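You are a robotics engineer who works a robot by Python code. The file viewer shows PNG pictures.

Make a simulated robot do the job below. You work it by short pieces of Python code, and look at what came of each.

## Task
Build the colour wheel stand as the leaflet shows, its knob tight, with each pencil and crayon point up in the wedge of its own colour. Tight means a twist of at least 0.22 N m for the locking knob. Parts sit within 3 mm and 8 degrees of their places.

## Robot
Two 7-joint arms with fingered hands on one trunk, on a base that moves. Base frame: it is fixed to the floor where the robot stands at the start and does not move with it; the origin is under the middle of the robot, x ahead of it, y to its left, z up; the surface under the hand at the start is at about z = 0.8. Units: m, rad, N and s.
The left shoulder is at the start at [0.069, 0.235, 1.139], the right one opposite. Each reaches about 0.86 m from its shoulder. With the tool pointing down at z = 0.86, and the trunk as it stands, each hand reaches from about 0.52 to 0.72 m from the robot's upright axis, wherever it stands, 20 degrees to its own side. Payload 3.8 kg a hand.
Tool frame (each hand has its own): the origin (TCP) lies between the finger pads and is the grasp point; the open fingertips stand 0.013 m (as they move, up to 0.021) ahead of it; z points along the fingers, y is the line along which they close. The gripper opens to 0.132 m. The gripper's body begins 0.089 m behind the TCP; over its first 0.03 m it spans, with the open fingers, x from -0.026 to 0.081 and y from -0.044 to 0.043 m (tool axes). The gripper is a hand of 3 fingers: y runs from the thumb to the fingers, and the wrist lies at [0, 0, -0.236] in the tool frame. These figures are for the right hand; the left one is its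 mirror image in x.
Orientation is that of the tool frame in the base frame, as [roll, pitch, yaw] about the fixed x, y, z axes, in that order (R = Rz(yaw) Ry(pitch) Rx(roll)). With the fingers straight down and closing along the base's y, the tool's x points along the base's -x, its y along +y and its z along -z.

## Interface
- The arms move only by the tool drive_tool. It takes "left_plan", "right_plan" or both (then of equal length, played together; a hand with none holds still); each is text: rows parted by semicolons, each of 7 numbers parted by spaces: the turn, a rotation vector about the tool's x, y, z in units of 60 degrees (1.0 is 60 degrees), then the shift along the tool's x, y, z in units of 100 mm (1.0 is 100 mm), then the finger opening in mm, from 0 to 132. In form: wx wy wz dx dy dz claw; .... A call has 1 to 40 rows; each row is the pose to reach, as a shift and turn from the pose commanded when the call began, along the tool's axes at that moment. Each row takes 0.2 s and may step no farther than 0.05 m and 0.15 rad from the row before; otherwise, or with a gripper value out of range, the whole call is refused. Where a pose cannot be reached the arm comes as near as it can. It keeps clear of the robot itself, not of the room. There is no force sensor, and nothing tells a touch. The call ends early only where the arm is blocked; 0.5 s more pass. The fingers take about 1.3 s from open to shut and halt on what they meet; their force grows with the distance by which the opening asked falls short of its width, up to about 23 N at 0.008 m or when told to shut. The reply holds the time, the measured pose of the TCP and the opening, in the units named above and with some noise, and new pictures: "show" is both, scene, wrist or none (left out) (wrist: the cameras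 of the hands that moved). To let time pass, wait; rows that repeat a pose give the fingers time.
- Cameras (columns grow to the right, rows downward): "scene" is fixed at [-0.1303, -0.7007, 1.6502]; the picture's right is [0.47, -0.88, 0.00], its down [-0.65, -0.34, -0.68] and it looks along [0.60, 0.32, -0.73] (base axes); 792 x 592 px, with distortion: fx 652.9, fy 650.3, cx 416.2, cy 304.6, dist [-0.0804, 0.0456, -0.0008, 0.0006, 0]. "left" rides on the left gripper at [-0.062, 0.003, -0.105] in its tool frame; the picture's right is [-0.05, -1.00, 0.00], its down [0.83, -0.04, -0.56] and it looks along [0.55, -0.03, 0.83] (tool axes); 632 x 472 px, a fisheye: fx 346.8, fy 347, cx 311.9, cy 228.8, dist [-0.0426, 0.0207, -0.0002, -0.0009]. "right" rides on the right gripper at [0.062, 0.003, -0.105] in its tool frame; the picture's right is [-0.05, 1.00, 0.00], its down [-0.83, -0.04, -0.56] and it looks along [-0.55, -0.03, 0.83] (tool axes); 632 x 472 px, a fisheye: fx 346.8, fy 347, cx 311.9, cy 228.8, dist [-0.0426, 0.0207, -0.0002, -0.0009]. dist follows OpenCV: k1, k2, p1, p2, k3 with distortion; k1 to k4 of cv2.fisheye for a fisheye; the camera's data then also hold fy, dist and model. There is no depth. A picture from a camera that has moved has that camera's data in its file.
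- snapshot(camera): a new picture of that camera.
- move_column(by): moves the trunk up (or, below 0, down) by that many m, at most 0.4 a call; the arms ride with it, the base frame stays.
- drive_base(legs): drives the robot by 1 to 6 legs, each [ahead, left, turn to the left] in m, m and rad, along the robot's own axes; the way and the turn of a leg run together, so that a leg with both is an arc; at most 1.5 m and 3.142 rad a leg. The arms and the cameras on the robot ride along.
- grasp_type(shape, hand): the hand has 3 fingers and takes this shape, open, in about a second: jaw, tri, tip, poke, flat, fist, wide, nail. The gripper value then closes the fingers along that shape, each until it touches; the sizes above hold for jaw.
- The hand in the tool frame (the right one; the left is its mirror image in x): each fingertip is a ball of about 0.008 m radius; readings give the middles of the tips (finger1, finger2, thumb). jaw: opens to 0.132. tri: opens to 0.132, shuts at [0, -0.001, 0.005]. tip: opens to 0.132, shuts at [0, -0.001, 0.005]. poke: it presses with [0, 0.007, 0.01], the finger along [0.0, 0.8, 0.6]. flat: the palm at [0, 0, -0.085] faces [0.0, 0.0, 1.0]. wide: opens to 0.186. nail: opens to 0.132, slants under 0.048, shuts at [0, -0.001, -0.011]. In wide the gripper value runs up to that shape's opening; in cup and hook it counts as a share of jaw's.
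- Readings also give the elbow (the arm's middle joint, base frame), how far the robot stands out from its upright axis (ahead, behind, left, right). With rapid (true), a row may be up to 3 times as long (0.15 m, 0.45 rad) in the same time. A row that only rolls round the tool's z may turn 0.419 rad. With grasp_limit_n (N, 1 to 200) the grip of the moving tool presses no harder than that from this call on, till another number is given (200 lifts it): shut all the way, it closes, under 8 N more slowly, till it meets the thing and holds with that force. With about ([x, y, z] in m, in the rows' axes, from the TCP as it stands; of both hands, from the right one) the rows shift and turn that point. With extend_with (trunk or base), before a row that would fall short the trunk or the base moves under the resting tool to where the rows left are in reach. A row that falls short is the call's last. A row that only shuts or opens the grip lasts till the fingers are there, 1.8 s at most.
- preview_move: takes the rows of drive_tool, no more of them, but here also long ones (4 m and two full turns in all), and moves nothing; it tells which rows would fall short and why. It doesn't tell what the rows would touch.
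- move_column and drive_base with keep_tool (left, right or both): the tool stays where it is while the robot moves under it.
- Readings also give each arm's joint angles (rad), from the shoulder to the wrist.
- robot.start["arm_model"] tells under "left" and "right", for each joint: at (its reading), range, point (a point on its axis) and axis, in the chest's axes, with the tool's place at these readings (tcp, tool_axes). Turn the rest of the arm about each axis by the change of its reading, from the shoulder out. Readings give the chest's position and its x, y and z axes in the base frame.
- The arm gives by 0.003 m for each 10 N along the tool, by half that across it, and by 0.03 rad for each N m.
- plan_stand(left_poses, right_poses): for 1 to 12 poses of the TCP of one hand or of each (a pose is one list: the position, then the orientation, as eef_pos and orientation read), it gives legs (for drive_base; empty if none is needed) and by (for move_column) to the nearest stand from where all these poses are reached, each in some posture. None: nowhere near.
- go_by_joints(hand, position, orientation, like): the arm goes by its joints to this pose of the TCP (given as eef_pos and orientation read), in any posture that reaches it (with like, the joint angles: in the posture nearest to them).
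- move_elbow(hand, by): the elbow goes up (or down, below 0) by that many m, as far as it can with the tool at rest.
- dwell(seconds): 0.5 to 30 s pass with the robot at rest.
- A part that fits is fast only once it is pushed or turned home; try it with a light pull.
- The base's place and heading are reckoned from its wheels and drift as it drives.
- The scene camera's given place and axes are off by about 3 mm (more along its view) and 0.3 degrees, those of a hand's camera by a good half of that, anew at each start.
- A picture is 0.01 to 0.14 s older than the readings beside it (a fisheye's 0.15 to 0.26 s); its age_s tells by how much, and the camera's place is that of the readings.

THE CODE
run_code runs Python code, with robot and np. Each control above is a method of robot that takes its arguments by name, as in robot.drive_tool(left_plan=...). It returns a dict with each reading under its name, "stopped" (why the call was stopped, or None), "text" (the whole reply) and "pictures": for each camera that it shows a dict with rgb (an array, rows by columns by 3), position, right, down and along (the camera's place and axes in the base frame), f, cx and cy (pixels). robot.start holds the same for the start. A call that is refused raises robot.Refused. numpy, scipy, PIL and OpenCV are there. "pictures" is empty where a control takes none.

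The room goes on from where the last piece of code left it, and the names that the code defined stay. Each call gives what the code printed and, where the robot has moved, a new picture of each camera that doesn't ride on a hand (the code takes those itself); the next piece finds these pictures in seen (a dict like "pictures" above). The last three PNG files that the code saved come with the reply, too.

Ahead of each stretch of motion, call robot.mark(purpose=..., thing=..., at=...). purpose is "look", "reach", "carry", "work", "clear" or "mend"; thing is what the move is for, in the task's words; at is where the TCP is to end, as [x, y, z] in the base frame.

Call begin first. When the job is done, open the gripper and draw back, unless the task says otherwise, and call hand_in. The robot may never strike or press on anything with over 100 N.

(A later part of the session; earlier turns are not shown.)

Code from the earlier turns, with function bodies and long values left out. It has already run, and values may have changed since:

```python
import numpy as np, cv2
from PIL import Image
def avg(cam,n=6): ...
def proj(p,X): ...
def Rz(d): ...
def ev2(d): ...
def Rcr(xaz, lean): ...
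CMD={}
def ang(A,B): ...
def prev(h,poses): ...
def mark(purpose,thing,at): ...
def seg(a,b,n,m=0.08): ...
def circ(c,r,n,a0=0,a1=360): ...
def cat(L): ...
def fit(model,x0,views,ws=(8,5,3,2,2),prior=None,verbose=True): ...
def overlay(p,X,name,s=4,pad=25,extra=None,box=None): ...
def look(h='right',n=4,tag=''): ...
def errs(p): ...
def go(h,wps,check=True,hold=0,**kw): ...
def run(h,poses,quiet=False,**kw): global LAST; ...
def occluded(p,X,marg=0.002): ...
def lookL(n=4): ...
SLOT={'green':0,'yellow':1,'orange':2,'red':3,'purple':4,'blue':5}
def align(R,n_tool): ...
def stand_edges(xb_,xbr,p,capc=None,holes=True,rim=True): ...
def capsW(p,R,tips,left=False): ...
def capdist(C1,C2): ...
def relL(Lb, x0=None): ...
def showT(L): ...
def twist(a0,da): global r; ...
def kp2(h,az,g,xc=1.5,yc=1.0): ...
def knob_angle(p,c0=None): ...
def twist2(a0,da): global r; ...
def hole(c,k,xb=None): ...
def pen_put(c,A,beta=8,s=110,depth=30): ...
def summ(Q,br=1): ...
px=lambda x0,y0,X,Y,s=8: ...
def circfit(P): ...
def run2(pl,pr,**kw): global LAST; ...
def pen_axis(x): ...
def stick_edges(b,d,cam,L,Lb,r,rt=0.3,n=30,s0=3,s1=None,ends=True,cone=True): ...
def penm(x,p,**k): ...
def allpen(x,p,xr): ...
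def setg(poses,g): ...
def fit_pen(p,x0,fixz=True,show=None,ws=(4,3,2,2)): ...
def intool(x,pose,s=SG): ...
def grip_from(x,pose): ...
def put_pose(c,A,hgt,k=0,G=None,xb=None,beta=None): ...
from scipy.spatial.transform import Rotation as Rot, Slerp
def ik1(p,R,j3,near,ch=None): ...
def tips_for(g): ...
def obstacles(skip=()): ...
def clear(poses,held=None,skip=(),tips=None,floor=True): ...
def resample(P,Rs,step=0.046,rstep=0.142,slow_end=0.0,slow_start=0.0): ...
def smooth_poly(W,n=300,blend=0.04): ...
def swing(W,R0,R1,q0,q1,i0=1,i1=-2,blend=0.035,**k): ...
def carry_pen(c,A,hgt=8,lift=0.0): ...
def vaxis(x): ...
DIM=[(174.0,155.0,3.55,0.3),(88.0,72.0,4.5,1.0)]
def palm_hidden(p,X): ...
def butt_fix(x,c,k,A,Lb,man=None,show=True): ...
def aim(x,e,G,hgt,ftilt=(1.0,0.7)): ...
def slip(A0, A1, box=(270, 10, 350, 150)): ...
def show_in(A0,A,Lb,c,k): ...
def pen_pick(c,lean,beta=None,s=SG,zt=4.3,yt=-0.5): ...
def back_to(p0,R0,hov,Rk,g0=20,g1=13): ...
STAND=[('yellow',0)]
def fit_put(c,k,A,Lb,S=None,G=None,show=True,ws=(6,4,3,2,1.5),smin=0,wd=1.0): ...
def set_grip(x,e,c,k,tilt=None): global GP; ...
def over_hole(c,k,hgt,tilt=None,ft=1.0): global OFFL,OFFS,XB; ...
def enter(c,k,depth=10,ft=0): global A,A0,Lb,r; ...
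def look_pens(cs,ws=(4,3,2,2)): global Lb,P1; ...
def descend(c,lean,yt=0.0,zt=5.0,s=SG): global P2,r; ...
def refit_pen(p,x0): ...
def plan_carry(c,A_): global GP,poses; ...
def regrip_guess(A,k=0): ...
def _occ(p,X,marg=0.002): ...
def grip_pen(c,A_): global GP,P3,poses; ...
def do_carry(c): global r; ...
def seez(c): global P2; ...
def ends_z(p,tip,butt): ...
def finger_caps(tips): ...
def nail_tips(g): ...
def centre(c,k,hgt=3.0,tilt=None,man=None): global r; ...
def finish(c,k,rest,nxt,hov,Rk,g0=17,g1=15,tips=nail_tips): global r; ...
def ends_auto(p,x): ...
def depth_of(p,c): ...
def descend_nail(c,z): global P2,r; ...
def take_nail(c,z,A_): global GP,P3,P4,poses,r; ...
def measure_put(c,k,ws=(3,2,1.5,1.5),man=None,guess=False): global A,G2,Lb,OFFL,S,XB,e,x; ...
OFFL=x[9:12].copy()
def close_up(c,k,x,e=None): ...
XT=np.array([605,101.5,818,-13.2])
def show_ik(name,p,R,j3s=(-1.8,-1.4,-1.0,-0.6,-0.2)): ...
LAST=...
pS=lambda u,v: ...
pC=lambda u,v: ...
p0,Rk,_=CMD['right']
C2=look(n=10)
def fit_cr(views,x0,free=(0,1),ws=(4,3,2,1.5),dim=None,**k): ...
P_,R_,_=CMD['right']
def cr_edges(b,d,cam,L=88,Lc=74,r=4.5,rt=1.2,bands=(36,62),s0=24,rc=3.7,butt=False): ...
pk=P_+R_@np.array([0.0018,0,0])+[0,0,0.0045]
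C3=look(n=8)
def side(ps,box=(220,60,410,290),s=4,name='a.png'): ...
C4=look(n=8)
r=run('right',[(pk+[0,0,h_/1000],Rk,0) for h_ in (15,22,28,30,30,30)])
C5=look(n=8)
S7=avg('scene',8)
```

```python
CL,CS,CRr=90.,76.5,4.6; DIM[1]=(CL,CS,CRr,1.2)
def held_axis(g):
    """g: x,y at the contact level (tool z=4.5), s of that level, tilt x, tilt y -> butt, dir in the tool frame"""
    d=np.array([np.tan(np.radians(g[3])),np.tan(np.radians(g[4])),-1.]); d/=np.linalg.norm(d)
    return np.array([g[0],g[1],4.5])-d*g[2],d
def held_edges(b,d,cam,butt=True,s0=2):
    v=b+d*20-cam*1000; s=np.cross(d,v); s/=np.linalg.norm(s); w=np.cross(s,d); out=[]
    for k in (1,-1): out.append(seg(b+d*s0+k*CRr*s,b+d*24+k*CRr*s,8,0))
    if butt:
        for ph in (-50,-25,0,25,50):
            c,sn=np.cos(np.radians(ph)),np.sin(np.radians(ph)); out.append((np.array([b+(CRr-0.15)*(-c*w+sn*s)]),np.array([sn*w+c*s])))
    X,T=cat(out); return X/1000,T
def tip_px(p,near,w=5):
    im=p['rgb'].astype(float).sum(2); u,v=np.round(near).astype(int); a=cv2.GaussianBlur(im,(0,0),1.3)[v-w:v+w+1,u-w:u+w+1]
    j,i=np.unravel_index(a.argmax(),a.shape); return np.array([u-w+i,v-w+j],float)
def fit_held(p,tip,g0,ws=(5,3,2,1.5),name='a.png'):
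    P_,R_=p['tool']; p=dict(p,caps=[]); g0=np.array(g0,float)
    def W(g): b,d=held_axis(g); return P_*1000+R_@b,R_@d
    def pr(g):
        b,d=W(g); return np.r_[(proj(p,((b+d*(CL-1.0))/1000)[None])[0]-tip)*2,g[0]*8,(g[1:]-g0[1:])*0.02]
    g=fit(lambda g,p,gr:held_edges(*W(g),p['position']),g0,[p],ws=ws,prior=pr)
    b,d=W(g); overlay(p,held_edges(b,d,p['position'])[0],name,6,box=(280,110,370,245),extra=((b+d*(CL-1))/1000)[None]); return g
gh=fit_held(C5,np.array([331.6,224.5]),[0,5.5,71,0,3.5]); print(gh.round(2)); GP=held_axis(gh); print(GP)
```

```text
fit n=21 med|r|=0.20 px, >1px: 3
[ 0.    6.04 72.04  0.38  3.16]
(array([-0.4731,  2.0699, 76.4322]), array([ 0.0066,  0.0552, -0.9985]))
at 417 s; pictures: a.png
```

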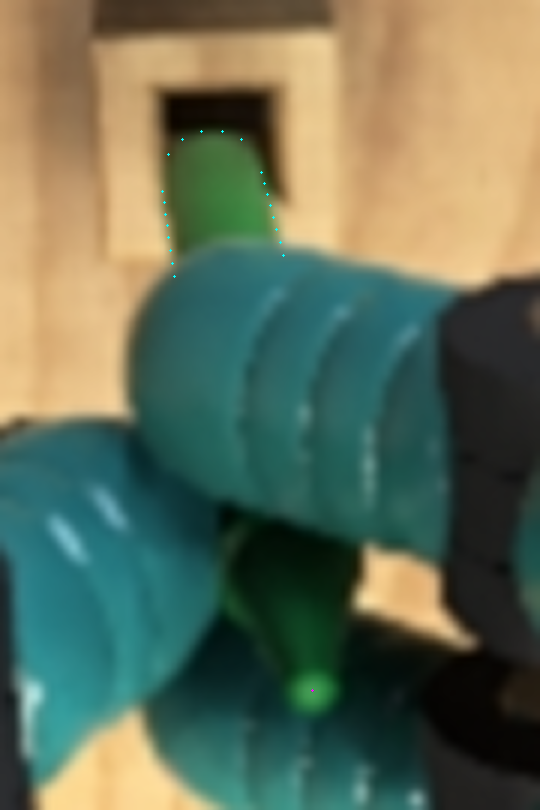

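```python
XB=XT.copy()
def grip_tips(g):
    if g<=0: return [[.012,.0043,.0044],[-.012,.0043,.0044],[0,-.0071,.0035]]
    return tips_for(g)
def cr_pose(c,dpsi,hgt,lean=0,out=0,G=None,xb=None):
    G=GP if G is None else G; xb=XB if xb is None else xb; phi=xb[3]+60*SLOT[c]; e_=np.r_[ev2(phi),0]
    R=align(Rcr(phi+dpsi,0),G[1]); R=Rot.from_rotvec(np.cross([0,0,1],e_)*np.radians(lean)).as_matrix()@R
    piv=max(-hgt,0)/2; B=hole(c,1,xb)+[0,0,hgt]+e_*(out-piv*np.sin(np.radians(lean)))
    return (B-R@G[0])/1000,R
def pclear(p,R,g):
    """least gaps (mm) between the fingers and each standing pencil, with its pointed top"""
    C=capsW(p,R,grip_tips(g)); out={}; t=np.linspace(0,1,15)[:,None]
    for c in SLOT:
        H=hole(c,0)/1000; best=(99,0)
        for j,(a,b,r_) in enumerate(C):
            if j in (0,3,6): r_=0.008+(r_-0.008)*t[:,0]
            P=a+(b-a)*t; zs=np.arange(0.86,0.9915,0.002); rad=np.interp(zs,[0.968,0.991],[0.0038,0.0003])
            d=(np.sqrt(((P[:,None,:2]-H[:2])**2).sum(2)+(P[:,None,2]-zs)**2)-rad).min(1)-r_
            if d.min()*1000<best[0]: best=(round(float(d.min()*1000),1),j)
        if best[0]<15: out[c]=best
    return out
for hgt,lean in ((-20,2.5),(-15,4),(-12,5),(0,5)):
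    for dpsi in (20,26,32,38,44):
        p,R=cr_pose('green',dpsi,hgt,lean); print(hgt,lean,dpsi,'z %.3f'%p[2],pclear(p,R,0),'open',pclear(p,R,20))
```

```text
-20 2.5 20 z 0.911 {'green': (-2.7, 3), 'yellow': (11.4, 8)} open {'green': (6.5, 11), 'yellow': (11.5, 8)}
-20 2.5 26 z 0.911 {'green': (-2.0, 3), 'yellow': (5.6, 8)} open {'green': (5.9, 11), 'yellow': (5.4, 8)}
-20 2.5 32 z 0.911 {'green': (-1.1, 3), 'yellow': (0.0, 8)} open {'green': (5.3, 11), 'yellow': (-0.8, 8)}
-20 2.5 38 z 0.911 {'green': (-0.0, 3), 'yellow': (-5.2, 8)} open {'green': (4.7, 11), 'yellow': (-6.8, 8)}
-20 2.5 44 z 0.911 {'green': (1.1, 3), 'yellow': (-9.1, 8)} open {'green': (4.2, 11), 'yellow': (-12.2, 8)}
-15 4 20 z 0.915 {'green': (-1.0, 3), 'yellow': (14.4, 8)} open {'green': (9.8, 3), 'yellow': (14.4, 8)}
-15 4 26 z 0.916 {'green': (-0.3, 3), 'yellow': (8.7, 8)} open {'green': (11.5, 3), 'yellow': (8.3, 8)}
-15 4 32 z 0.916 {'green': (0.5, 3), 'yellow': (3.2, 8)} open {'green': (11.3, 6), 'yellow': (2.2, 8)}
-15 4 38 z 0.916 {'green': (1.5, 3), 'yellow': (-1.9, 8)} open {'green': (9.1, 6), 'yellow': (-3.7, 8)}
-15 4 44 z 0.916 {'green': (2.6, 3), 'yellow': (-6.0, 8)} open {'green': (6.9, 6), 'yellow': (-8.9, 8)}
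-12 5 20 z 0.918 {'green': (0.3, 3)} open {'green': (10.8, 3)}
-12 5 26 z 0.918 {'green': (0.9, 3), 'yellow': (10.9, 8)} open {'green': (12.4, 3), 'yellow': (10.4, 8)}
-12 5 32 z 0.919 {'green': (1.7, 3), 'yellow': (5.4, 8)} open {'green': (11.8, 6), 'yellow': (4.3, 8)}
-12 5 38 z 0.919 {'green': (2.7, 3), 'yellow': (0.4, 8)} open {'green': (9.6, 6), 'yellow': (-1.4, 8)}
-12 5 44 z 0.919 {'green': (3.8, 3), 'yellow': (-3.5, 8)} open {'green': (7.3, 6), 'yellow': (-6.4, 8)}
0 5 20 z 0.930 {'green': (0.8, 3)} open {'green': (11.1, 3)}
0 5 26 z 0.930 {'green': (1.4, 3), 'yellow': (13.1, 8)} open {'green': (12.8, 3), 'yellow': (12.5, 8)}
0 5 32 z 0.931 {'green': (2.2, 3), 'yellow': (7.7, 8)} open {'green': (12.1, 6), 'yellow': (6.6, 8)}
0 5 38 z 0.931 {'green': (3.2, 3), 'yellow': (2.8, 8)} open {'green': (9.8, 6), 'yellow': (0.9, 8)}
0 5 44 z 0.931 {'green': (4.2, 3), 'yellow': (-1.2, 8)} open {'green': (7.5, 6), 'yellow': (-4.1, 8)}
at 417 s; pictures: none, as the robot has not moved
```

```python
def yaw_of(R): return np.degrees(np.arctan2(R[1,0],R[0,0]))
def glide(W,R0,R1,dyaw,i0=1,i1=-2,blend=0.035,**k):
    """hand down all the way; the yaw changes by about dyaw between W[i0] and W[i1]"""
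    P,T,s=smooth_poly(W,blend=blend); f=np.clip((T-s[i0])/(s[i1]-s[i0]),0,1)
    dy=yaw_of(R1)-yaw_of(R0); dy+=360*np.round((dyaw-dy)/360); E=Rot.from_matrix((Rz(dy)@R0).T@R1).as_rotvec()
    Rs=[Rz(dy*x)@R0@Rot.from_rotvec(E*x).as_matrix() for x in f]; Rs[-1]=R1
    return resample(P,Rs,**k)
def track(poses,j3=-1.3):
    q=np.array(LAST['right_joint angles']); out=[]
    for p,R,g in poses[::3]+poses[-1:]:
        q=ik1(p,R,j3,q); out.append(q)
    out=np.array(out); print('j range',out.min(0).round(2),out.max(0).round(2),'largest step',abs(np.diff(out,axis=0)).max().round(2))
p0,R0,_=CMD['right']; p1,R1=cr_pose('green',29,8,5,4); phi=XB[3]; eo=np.r_[ev2(phi),0]
W=[p0,p0+[0,0,0.02],np.r_[p0[:2]*0.8+p1[:2]*0.2,0.985],np.array([0.705,-0.02,0.975]),p1+eo*0.035+[0,0,0.012],p1]
poses=[(p,R,0) for p,R in glide(W,R0,R1,130,1,3,blend=0.025,step=0.04,rstep=0.13,slow_end=1,slow_start=1)]
print(clear(poses,held=GP+(0.088,),tips=grip_tips,skip=[('src','green')])); track(poses); ok=prev('right',poses)
print([pclear(p,R,0) for p,R,g in poses[-6:]])
```

```text
{'yellow0': (13, 24, 8), 'green0': (5, 24, 3), 'cr_yellow': (24, 0, 0), 'stand': (8, 24, 13), 'board': (36, 0, 13)}
j range [ 1.1   0.49 -1.3   0.74 -1.49  1.14 -1.03] [ 1.97  2.2  -1.3   1.86 -1.03  1.71  0.2 ] largest step 0.42
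25 rows: every row is in reach
[{}, {}, {}, {}, {'green': (10.0, 3)}, {'green': (5.6, 3)}]
at 417 s; pictures: scene
```

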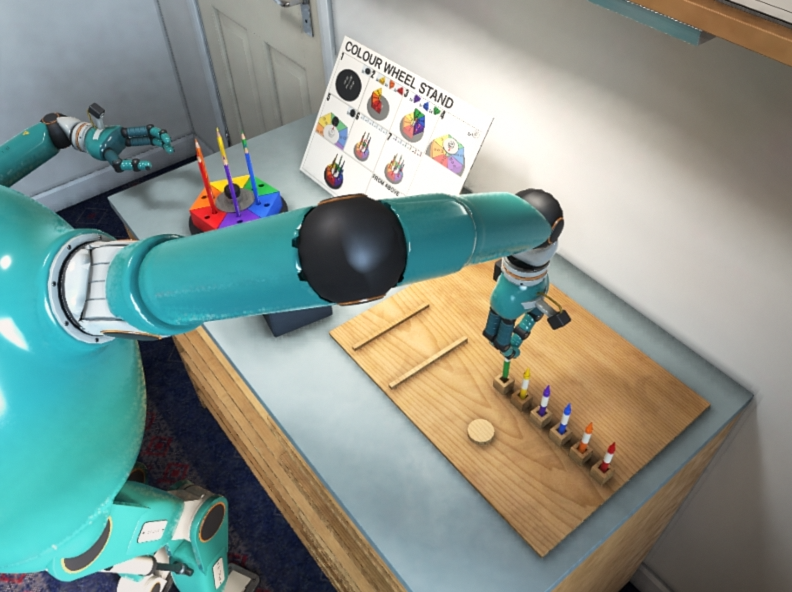

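```python
mark('carry','green crayon',poses[-1][0]); r=run('right',poses+[poses[-1]]*2); print(r['right_fingertips'])
A=look(n=8); Lb=lookL(8); S=avg('scene',8); print(errs(A))
def stand_pts(x,p,xr,skip=()):
    cc=np.r_[xr[:2],xr[2]+39.3]; Y,Ty=stand_edges(x,xr,p,cc,holes=False)
    Z,Tz=cat([circ(hole(c_,1,x)+[0,0,-0.9],5.35,18) for c_ in SLOT if (c_,1) not in STAND and c_ not in skip])
    return np.vstack([Y,Z/1000]),np.vstack([Ty,Tz])
P_,R_=A['tool']; b,d=P_*1000+R_@GP[0],R_@GP[1]
Image.fromarray(np.hstack([overlay(A,np.vstack([stand_pts(XB,A,XB)[0],held_edges(b,d,A['position'])[0]]),None,3,box=(160,40,480,360)),cv2.resize(Lb['rgb'][0:320,170:400],None,fx=3,fy=3,interpolation=2)])).save('a.png')
```

```text
right t=422.4 pos [0.6782 0.0905 0.9388] err mm [-0.2  0.6  0.3] rot err deg [ 0.23  0.08 -0.26] w 0.0 q [ 1.88  0.5  -1.13  0.93 -1.62  1.75 -0.87] elbow [ 0.5  -0.13  1.14] chest z 1.1268
[[0.0119, 0.0047, 0.0039], [-0.0123, 0.0029, 0.0039], [-0.0006, -0.0056, 0.0031]]
read-cmd [-0.2  0.6  0.3] given-cmd [-1.3  0.6  0.6] rot [ 0.13 -0.06 -0.24]
at 422 s; pictures: scene, a.png
```

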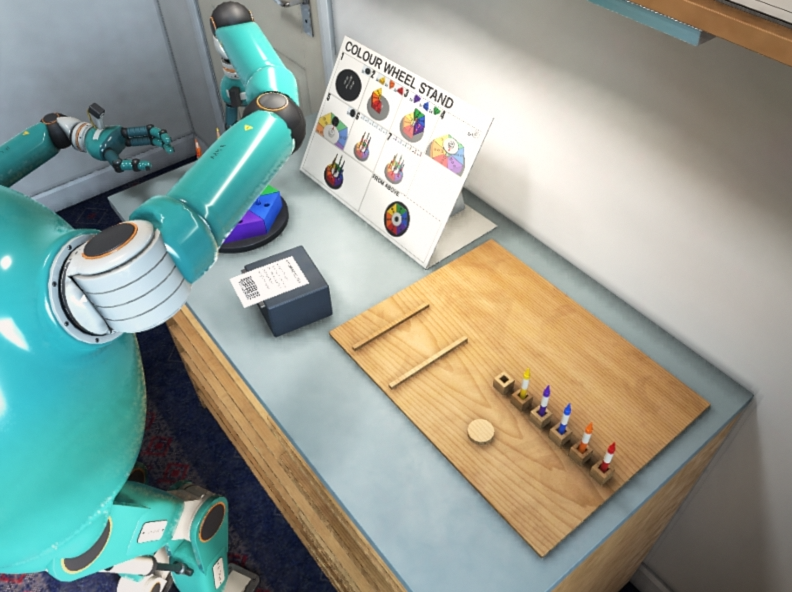

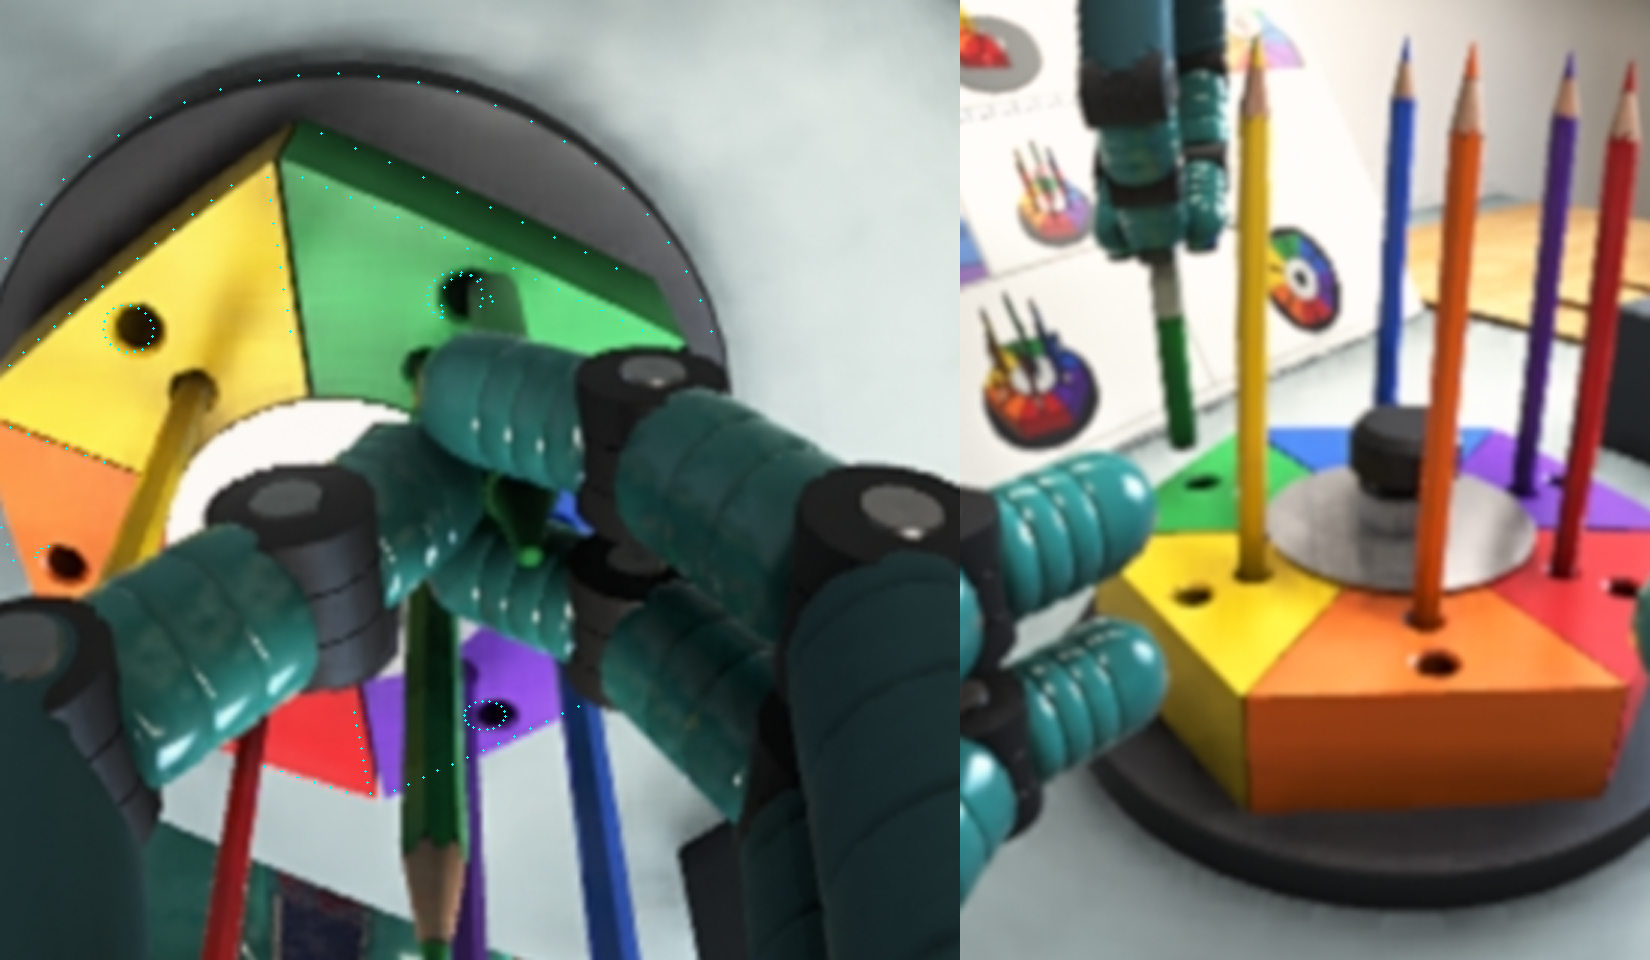

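```python
def side_edges(b,d,cam,s1=58):
    v=b+d*20-cam*1000; s=np.cross(d,v); s/=np.linalg.norm(s); w=np.cross(s,d); out=[]
    for k in (1,-1): out.append(seg(b+d*2+k*CRr*s,b+d*s1+k*CRr*s,20,0))
    for sb in (0,41.5):
        for ph in (-35,0,35):
            c,sn=np.cos(np.radians(ph)),np.sin(np.radians(ph)); out.append((np.array([b+d*sb+(CRr-0.1)*(-c*w+sn*s)]),np.array([sn*w+c*s])))
    X,T=cat(out); return X/1000,T
def fit_cput(c,A,Lb,g0,tip,ws=(6,4,3,2,1.5),useL=True,show=True):
    P_,R_=A['tool']; x0=np.r_[g0,XB,OFFL,0,0,0,0]; A=dict(A); Lb=dict(Lb)
    sh=lambda C,o:[(a+o/1000,b+o/1000,r_) for a,b,r_ in C]
    others=[(a,b,r_+0.0005) for n,a,b,r_ in obstacles() if n[:4]!='left' and n[:3]!='cr_']
    Lb['caps']=Lb['caps']+sh(A['caps']+others,OFFL); A['caps']=[(a,b,r_-0.0005) for a,b,r_ in A['caps']]+others
    c0=np.r_[XB[:2],854]/1000
    def Wd(g): b,d=held_axis(g); return P_*1000+R_@b,R_@d
    def mod(x,p,xr):
        b,d=Wd(x[:5]); br,dr=Wd(xr[:5]); o=(xr[9:12] if p is Lb else np.zeros(3))/1000; cam=p['position']-o
        f=side_edges if p is Lb else held_edges
        X,T=f(b,d,cam); Xr=f(br,dr,cam)[0]; m=Xr[:,2]>(xr[7]+36.3)/1000; X,T,Xr=X[m],T[m],Xr[m]
        def sp(z):
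            Y,Ty=stand_pts(z[5:9],p,xr[5:9],skip=[c]); Z,Tz=circ(hole(c,1,z[5:9])+np.r_[z[14:16],-0.9],5.35,28); return np.vstack([Y,Z/1000]),np.vstack([Ty,Tz])
        Y,Ty=sp(x); Yr=sp(xr)[0]
        kk=~occluded(dict(p,caps=[(br/1000+dr*0.002+o,(br+dr*CL)/1000+o,CRr/1000+0.0003)]),Yr+o)
        X,T,Xr=np.vstack([X,Y[kk]]),np.vstack([T,Ty[kk]]),np.vstack([Xr,Yr[kk]])
        m=~palm_hidden(p,Xr); X,T=X[m],T[m]
        if p is Lb: X=(X-c0)@Rot.from_rotvec(np.radians([x[12],0,x[13]])).as_matrix().T+c0+x[9:12]/1000
        return X,T
    def prior(x):
        b,d=Wd(x[:5]); return np.r_[(proj(A,((b+d*(CL-1.0))/1000)[None])[0]-tip)*1.5,x[0]*1.5,(x[1:5]-x0[1:5])*0.03,(x[9:12]-OFFL)*0.05,x[12:14]*2,x[14:16]*0.5]
    x=fit(mod,x0,[A,Lb] if useL else [A],ws=ws,prior=prior)
    b,d=Wd(x[:5]); H=hole(c,1,x[5:9])+np.r_[x[14:16],0]; ph=x[8]+60*SLOT[c]; er,et=ev2(ph),ev2(ph+90)
    print('grip',x[:5].round(2),'stand',x[5:9].round(2),'offL',x[9:14].round(2),'wedge',x[14:16].round(2))
    print('butt-hole',(b-H).round(2),'radial,tangential',np.round([(b-H)[:2]@er,(b-H)[:2]@et],2),'lean out,tang',np.degrees([d[:2]@er,d[:2]@et]).round(2))
    if show:
        ims=[]
        for p,hw,s in ((A,45,9),(Lb,45,9)):
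            o=x[9:12] if p is Lb else 0; u=proj(p,((H+(b-H)/2+d*(12 if p is Lb else 8)+o)/1000)[None])[0].round().astype(int)
            ims.append(overlay(p,mod(x,p,x)[0],None,s,box=(u[0]-hw,u[1]-hw,u[0]+hw,u[1]+hw)))
        Image.fromarray(np.hstack(ims)).save('b.png')
    return x,b-H
OFFL=np.array([-1.,2.,-1.]); tip=tip_px(A,(336.5,225.5),3); print(tip)
x,e=fit_cput('green',A,Lb,[0,6.5,72,0.4,-0.8],np.array([336.3,225.2]))
```

```text
[336. 226.]
  fit n=395 med|r|=0.29 px, >1px: 46
grip [ 1.55  8.1  68.97  0.36  0.75] stand [606.46  99.02 818.45 -12.95] offL [-2.81  4.32 -1.56 -0.13  0.05] wedge [-1.04  0.19]
butt-hole [ 6.52 -3.3  10.46] radial,tangential [ 7.1  -1.76] lean out,tang [3.82 2.08]
at 422 s; pictures: b.png
```

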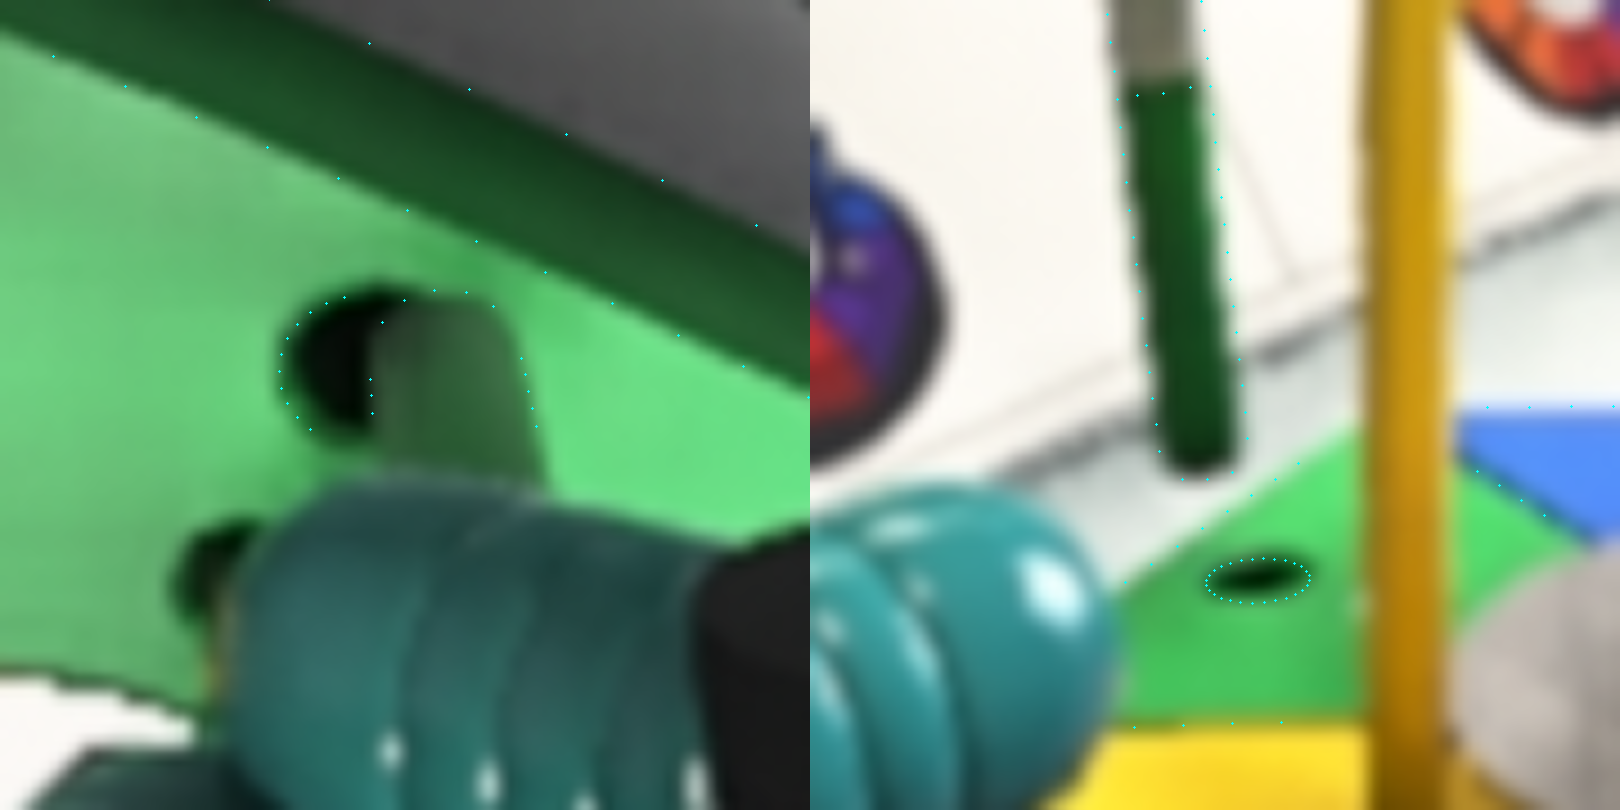

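```python
def adopt(x):
    global GP,XB,OFFL,gh,WO
    gh=x[:5].copy(); GP=held_axis(gh); XB=x[5:9].copy(); OFFL=x[9:12].copy(); WO=np.r_[x[14:16],0]/1000
adopt(x); p1,R1=cr_pose('green',29,3,5); p1=p1+WO; print(pclear(p1,R1,0), ang(CMD['right'][1],R1))
mark('carry','green crayon',p1)
r=go('right',[(p1+[0,0,0.003],R1,0),(p1,R1,0)],step=0.005,rstep=0.03,blend=0.002,ease=False,hold=2); print(r['right_fingertips'])
A=look(n=6); Lb=lookL(6); print(errs(A)); tip=tip_px(A,(336.5,225.5),5); print(tip)
x,e=fit_cput('green',A,Lb,gh,tip+[0.2,-0.7],ws=(4,3,2,1.5))
Image.fromarray(np.hstack([cv2.resize(A['rgb'][40:360,160:480],None,fx=3,fy=3,interpolation=2),cv2.resize(Lb['rgb'][0:320,170:400],None,fx=3,fy=3,interpolation=2)])).save('a.png')
```

```text
{'green': (-2.0, 3), 'yellow': (8.3, 8)} 0.041990135032529345
right t=423.5 pos [0.6727 0.0906 0.9313] err mm [-0.   0.3  0. ] rot err deg [0.02 0.   0.08] w 0.0 q [ 1.85  0.54 -1.12  1.   -1.61  1.73 -0.86] elbow [ 0.5  -0.14  1.13] chest z 1.1268
[[0.0119, 0.0047, 0.0039], [-0.0123, 0.0029, 0.0039], [-0.0006, -0.0056, 0.0031]]
read-cmd [-0.   0.3  0. ] given-cmd [-3.2 -1.3 -0.7] rot [0.1  0.   0.15]
[336. 226.]
  fit n=343 med|r|=0.27 px, >1px: 45
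grip [ 0.56  8.19 71.22 -0.92  0.8 ] stand [607.2   99.38 819.67 -13.28] offL [-3.55  3.67 -2.84 -0.14  0.32] wedge [0. 0.]
butt-hole [-1.29  0.38 -0.49] radial,tangential [-1.34  0.07] lean out,tang [ 3.9  -0.64]
at 424 s; pictures: scene, b.png, a.png
```

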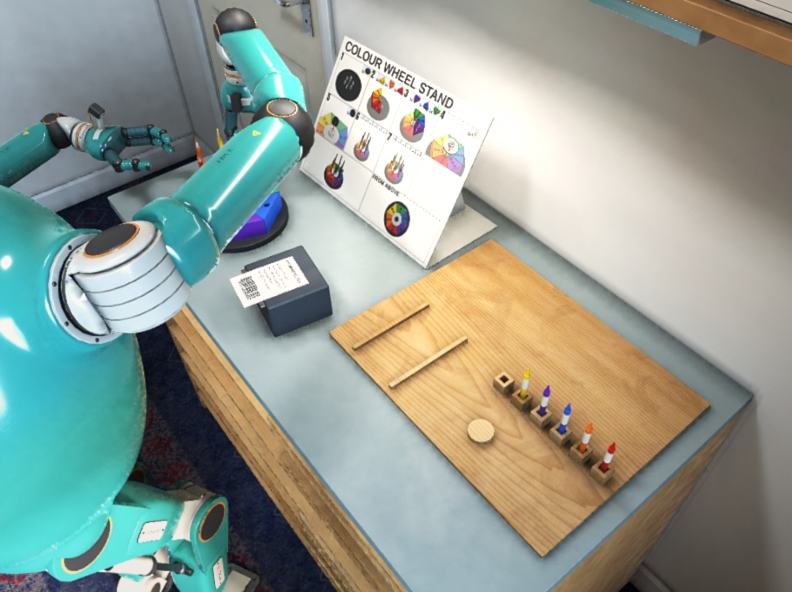

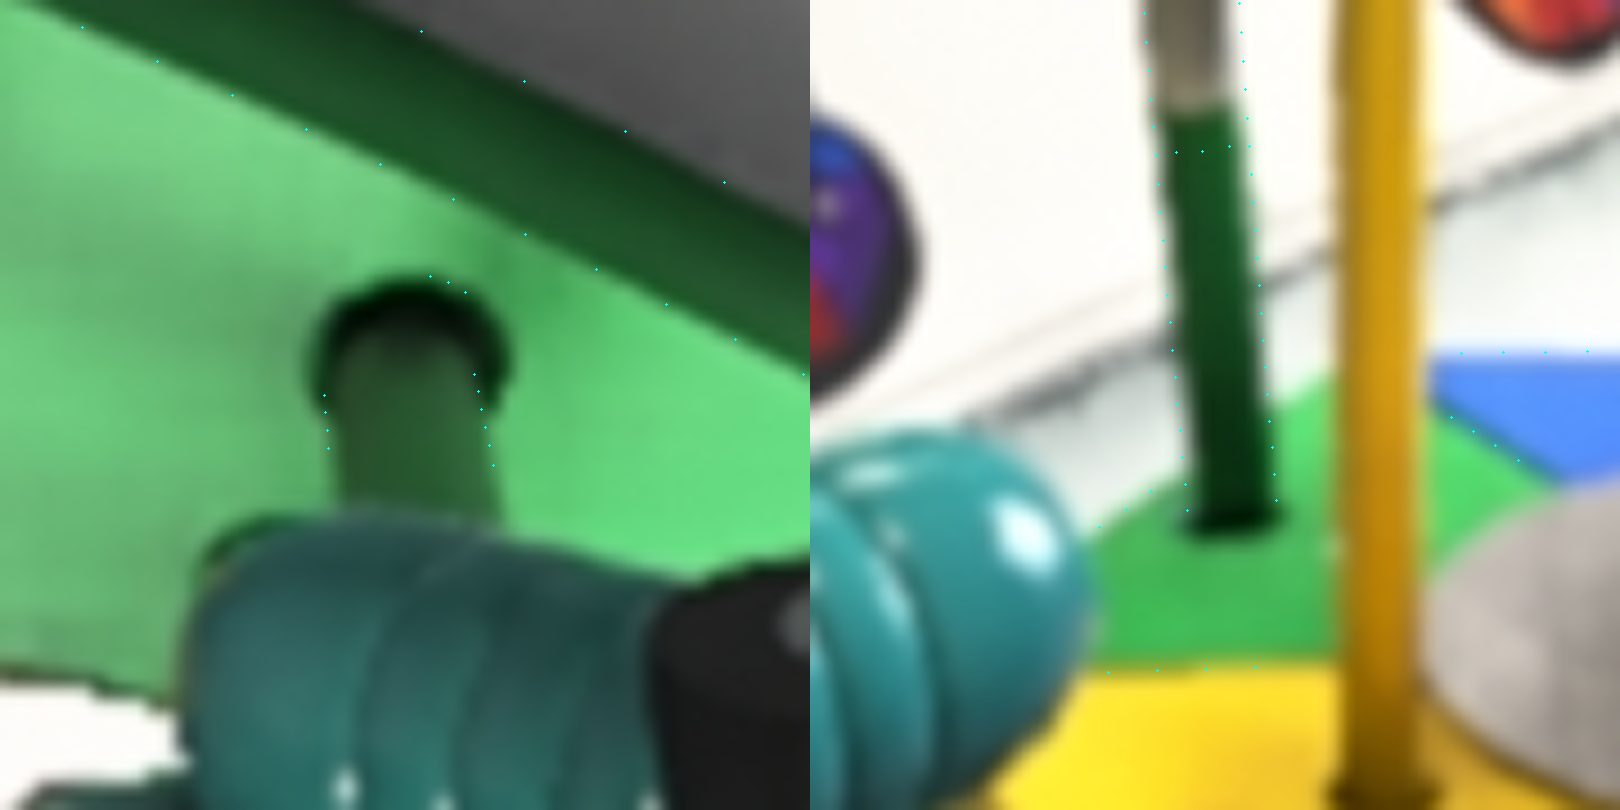

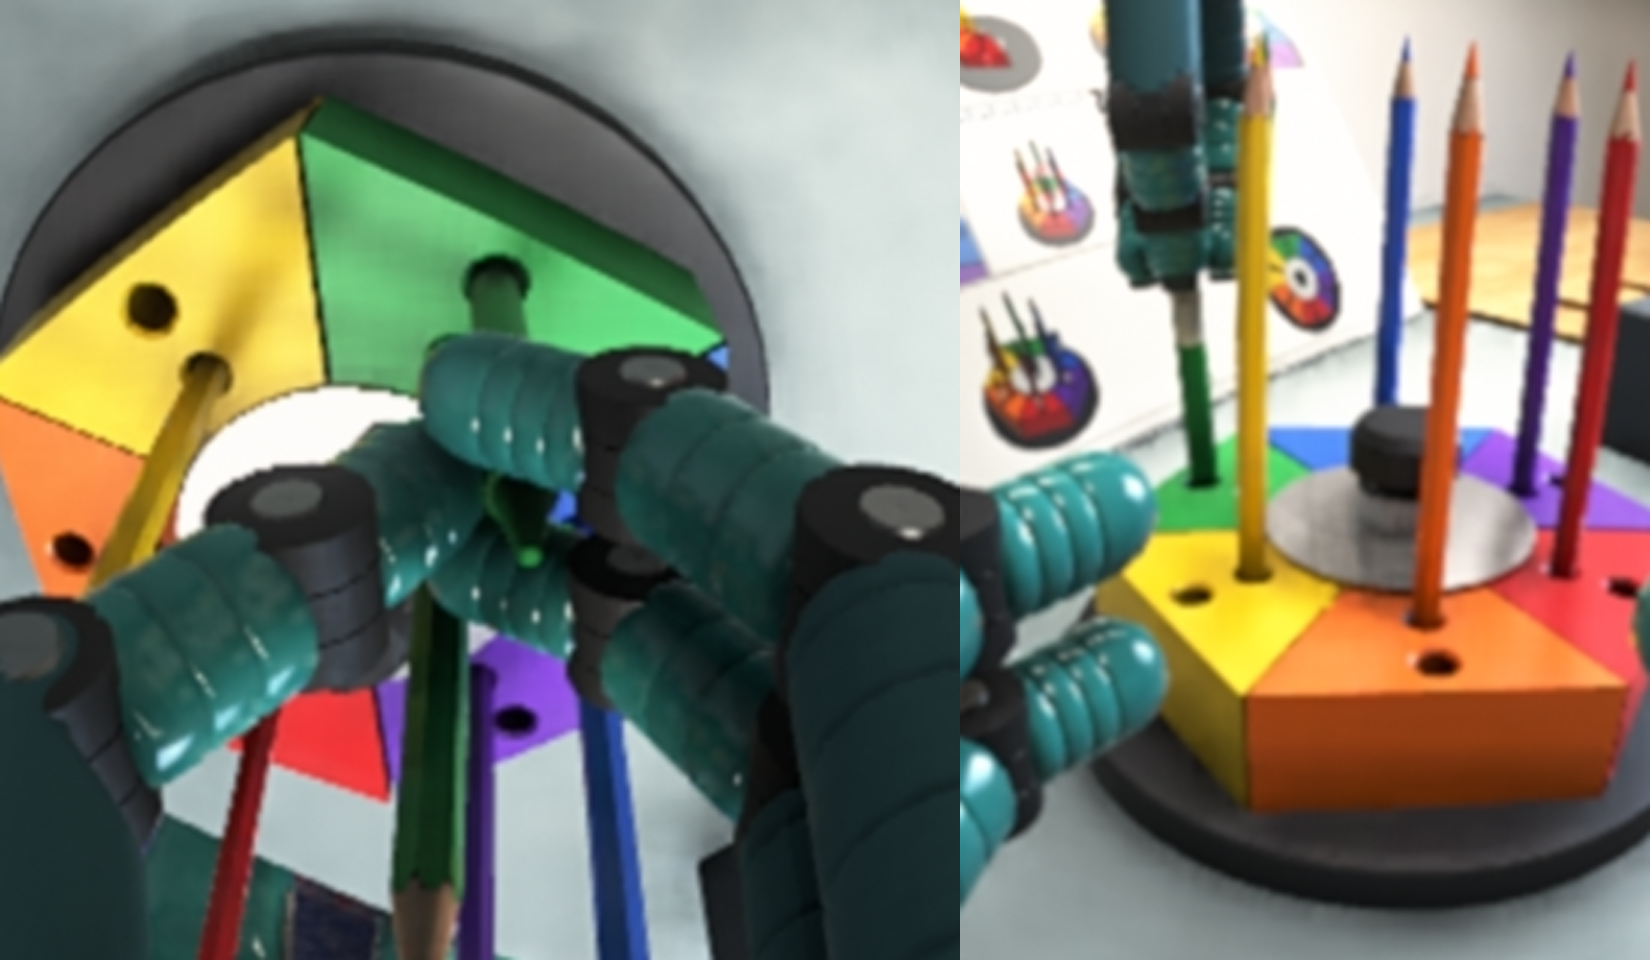

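```python
P_,R_,_=CMD['right']; cpt=P_+R_@np.array([0,0.008,0.0045])
def about(P_,R_,cpt,sh,yaw): Rr=Rz(yaw); return cpt+sh+Rr@(P_-cpt),Rr@R_,0
rows=[about(P_,R_,cpt,eo*ro/1000-[0,0,dz/1000],yw) for dz,ro,yw in ((1.5,0.3,0),(3.5,0.3,0),(6,0.2,1),(10,-0.1,2.5),(14,-0.5,4),(16.5,-0.7,5),(17,-0.7,5),(17,-0.7,5))]
print(pclear(*rows[-1]),pclear(*rows[-1][:2],22))
mark('carry','green crayon',rows[-1][0]); A0=A; L0=Lb; r=run('right',rows); print(r['right_fingertips'])
A=look(n=6); Lb=lookL(6); print(errs(A))
def both(name='a.png'): Image.fromarray(np.hstack([cv2.resize(A['rgb'][40:360,160:480],None,fx=3,fy=3,interpolation=2),cv2.resize(Lb['rgb'][0:320,170:440],None,fx=3,fy=3,interpolation=2)])).save(name)
both()
```

```text
{'green': (-2.0, 3), 'yellow': (1.0, 8)} {'green': (11.0, 11), 'yellow': (-0.4, 8)}
right t=425.2 pos [0.6718 0.0912 0.9137] err mm [ 0.4  1.  -0.6] rot err deg [-0.05  0.17  0.24] w 0.0 q [ 1.83  0.53 -1.13  1.   -1.62  1.71 -0.94] elbow [ 0.5  -0.14  1.13] chest z 1.1268
[[0.0119, 0.0047, 0.0039], [-0.0123, 0.0029, 0.0039], [-0.0006, -0.0056, 0.0031]]
read-cmd [ 0.4  1.  -0.6] given-cmd [0.6 0.4 0.3] rot [0.1  0.07 0.11]
at 425 s; pictures: scene, a.png
```

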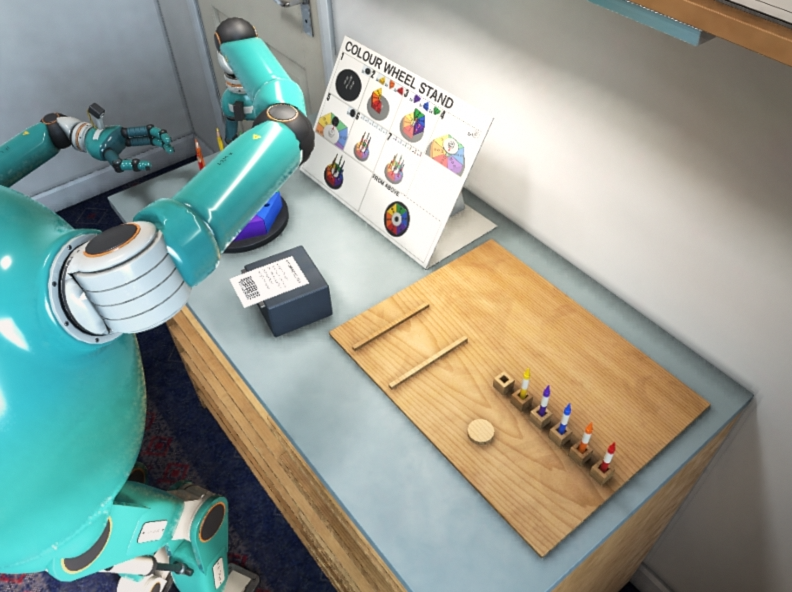

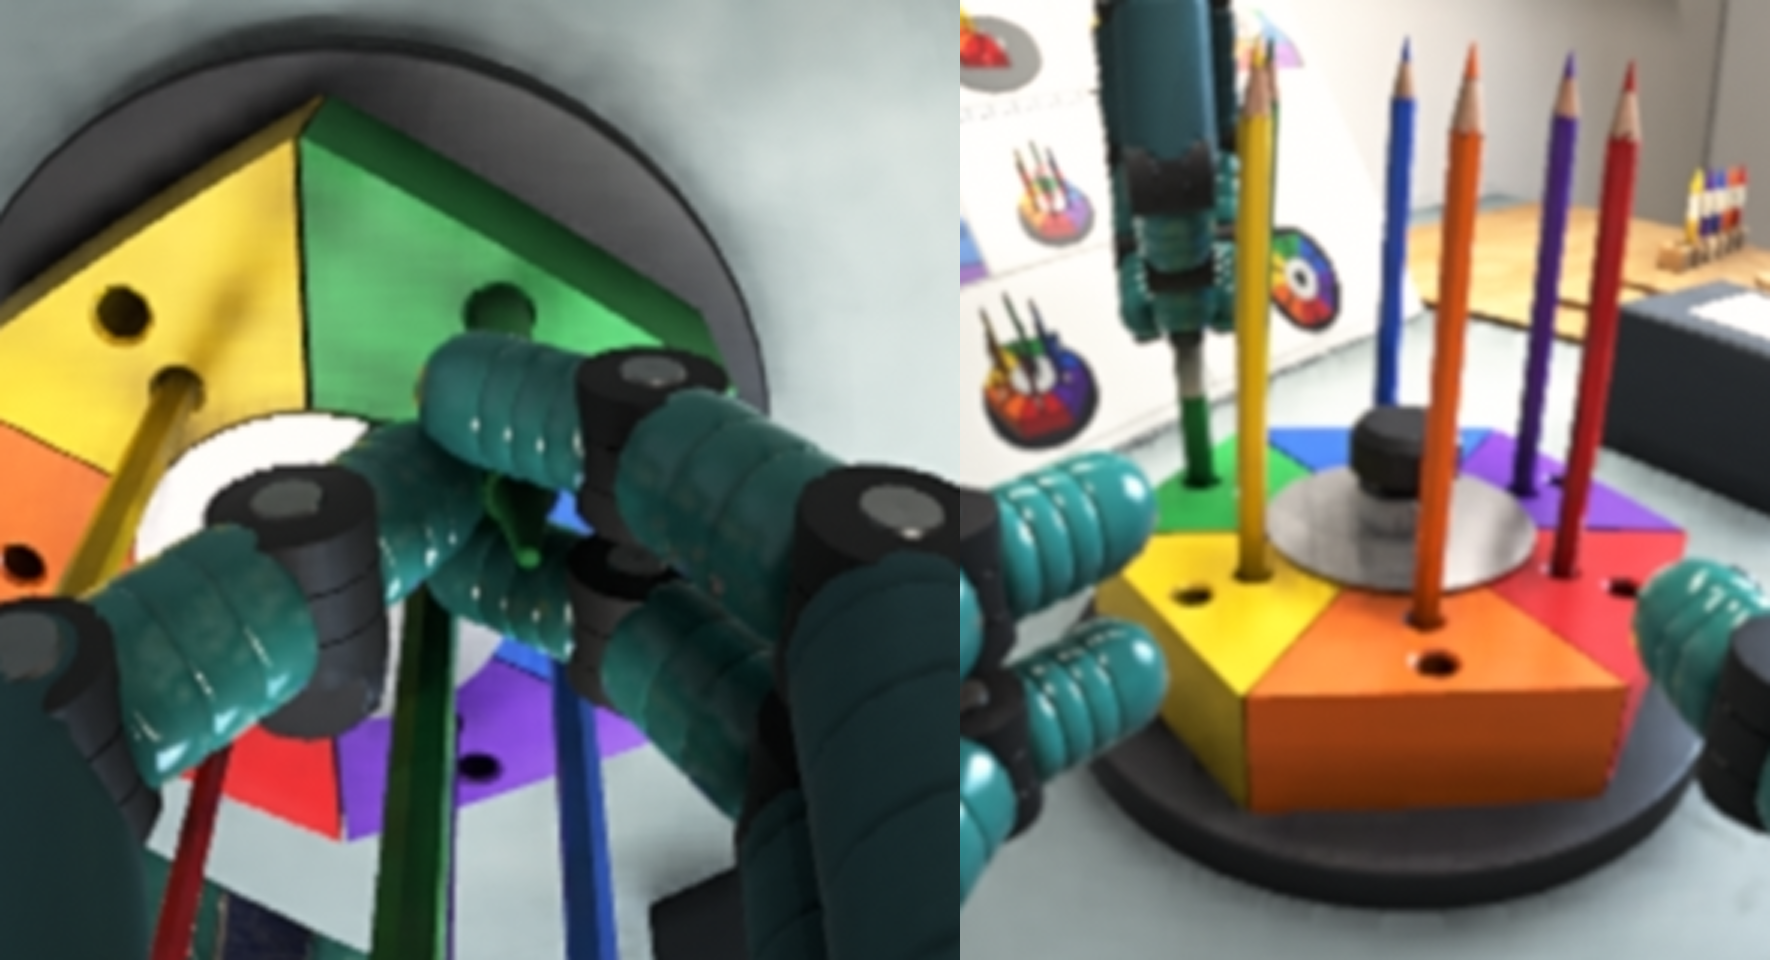

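```python
P_,R_,_=CMD['right']; cpt=P_+R_@np.array([0,0.008,0.0045])
rows=[about(P_,R_,cpt,eo*ro/1000,yw)[:2]+(g,) for ro,yw,g in ((0,0,6),(0.3,-2,13),(0.6,-4,19),(0.8,-5,24),(0.8,-5,24))]
print(pclear(*rows[-1]))
mark('clear','green crayon',rows[-1][0]); r=run('right',rows); print(r['right_fingertips'])
A=look(n=6); Lb=lookL(6); print(errs(A)); both()
```

```text
{'green': (11.7, 11), 'yellow': (5.2, 8)}
right t=426.8 pos [0.6728 0.091  0.9145] err mm [-0.   0.8  0.2] rot err deg [0.08 0.2  0.08] w 0.0263 q [ 1.82  0.53 -1.13  1.   -1.62  1.7  -0.86] elbow [ 0.5  -0.14  1.13] chest z 1.1268
[[0.0122, 0.0212, 0.0045], [-0.0117, 0.02, 0.006], [0.0004, -0.0205, 0.0044]]
read-cmd [-0.   0.8  0.2] given-cmd [-2.2  1.1  0.7] rot [ 0.05  0.04 -0.04]
at 427 s; pictures: scene, a.png
```

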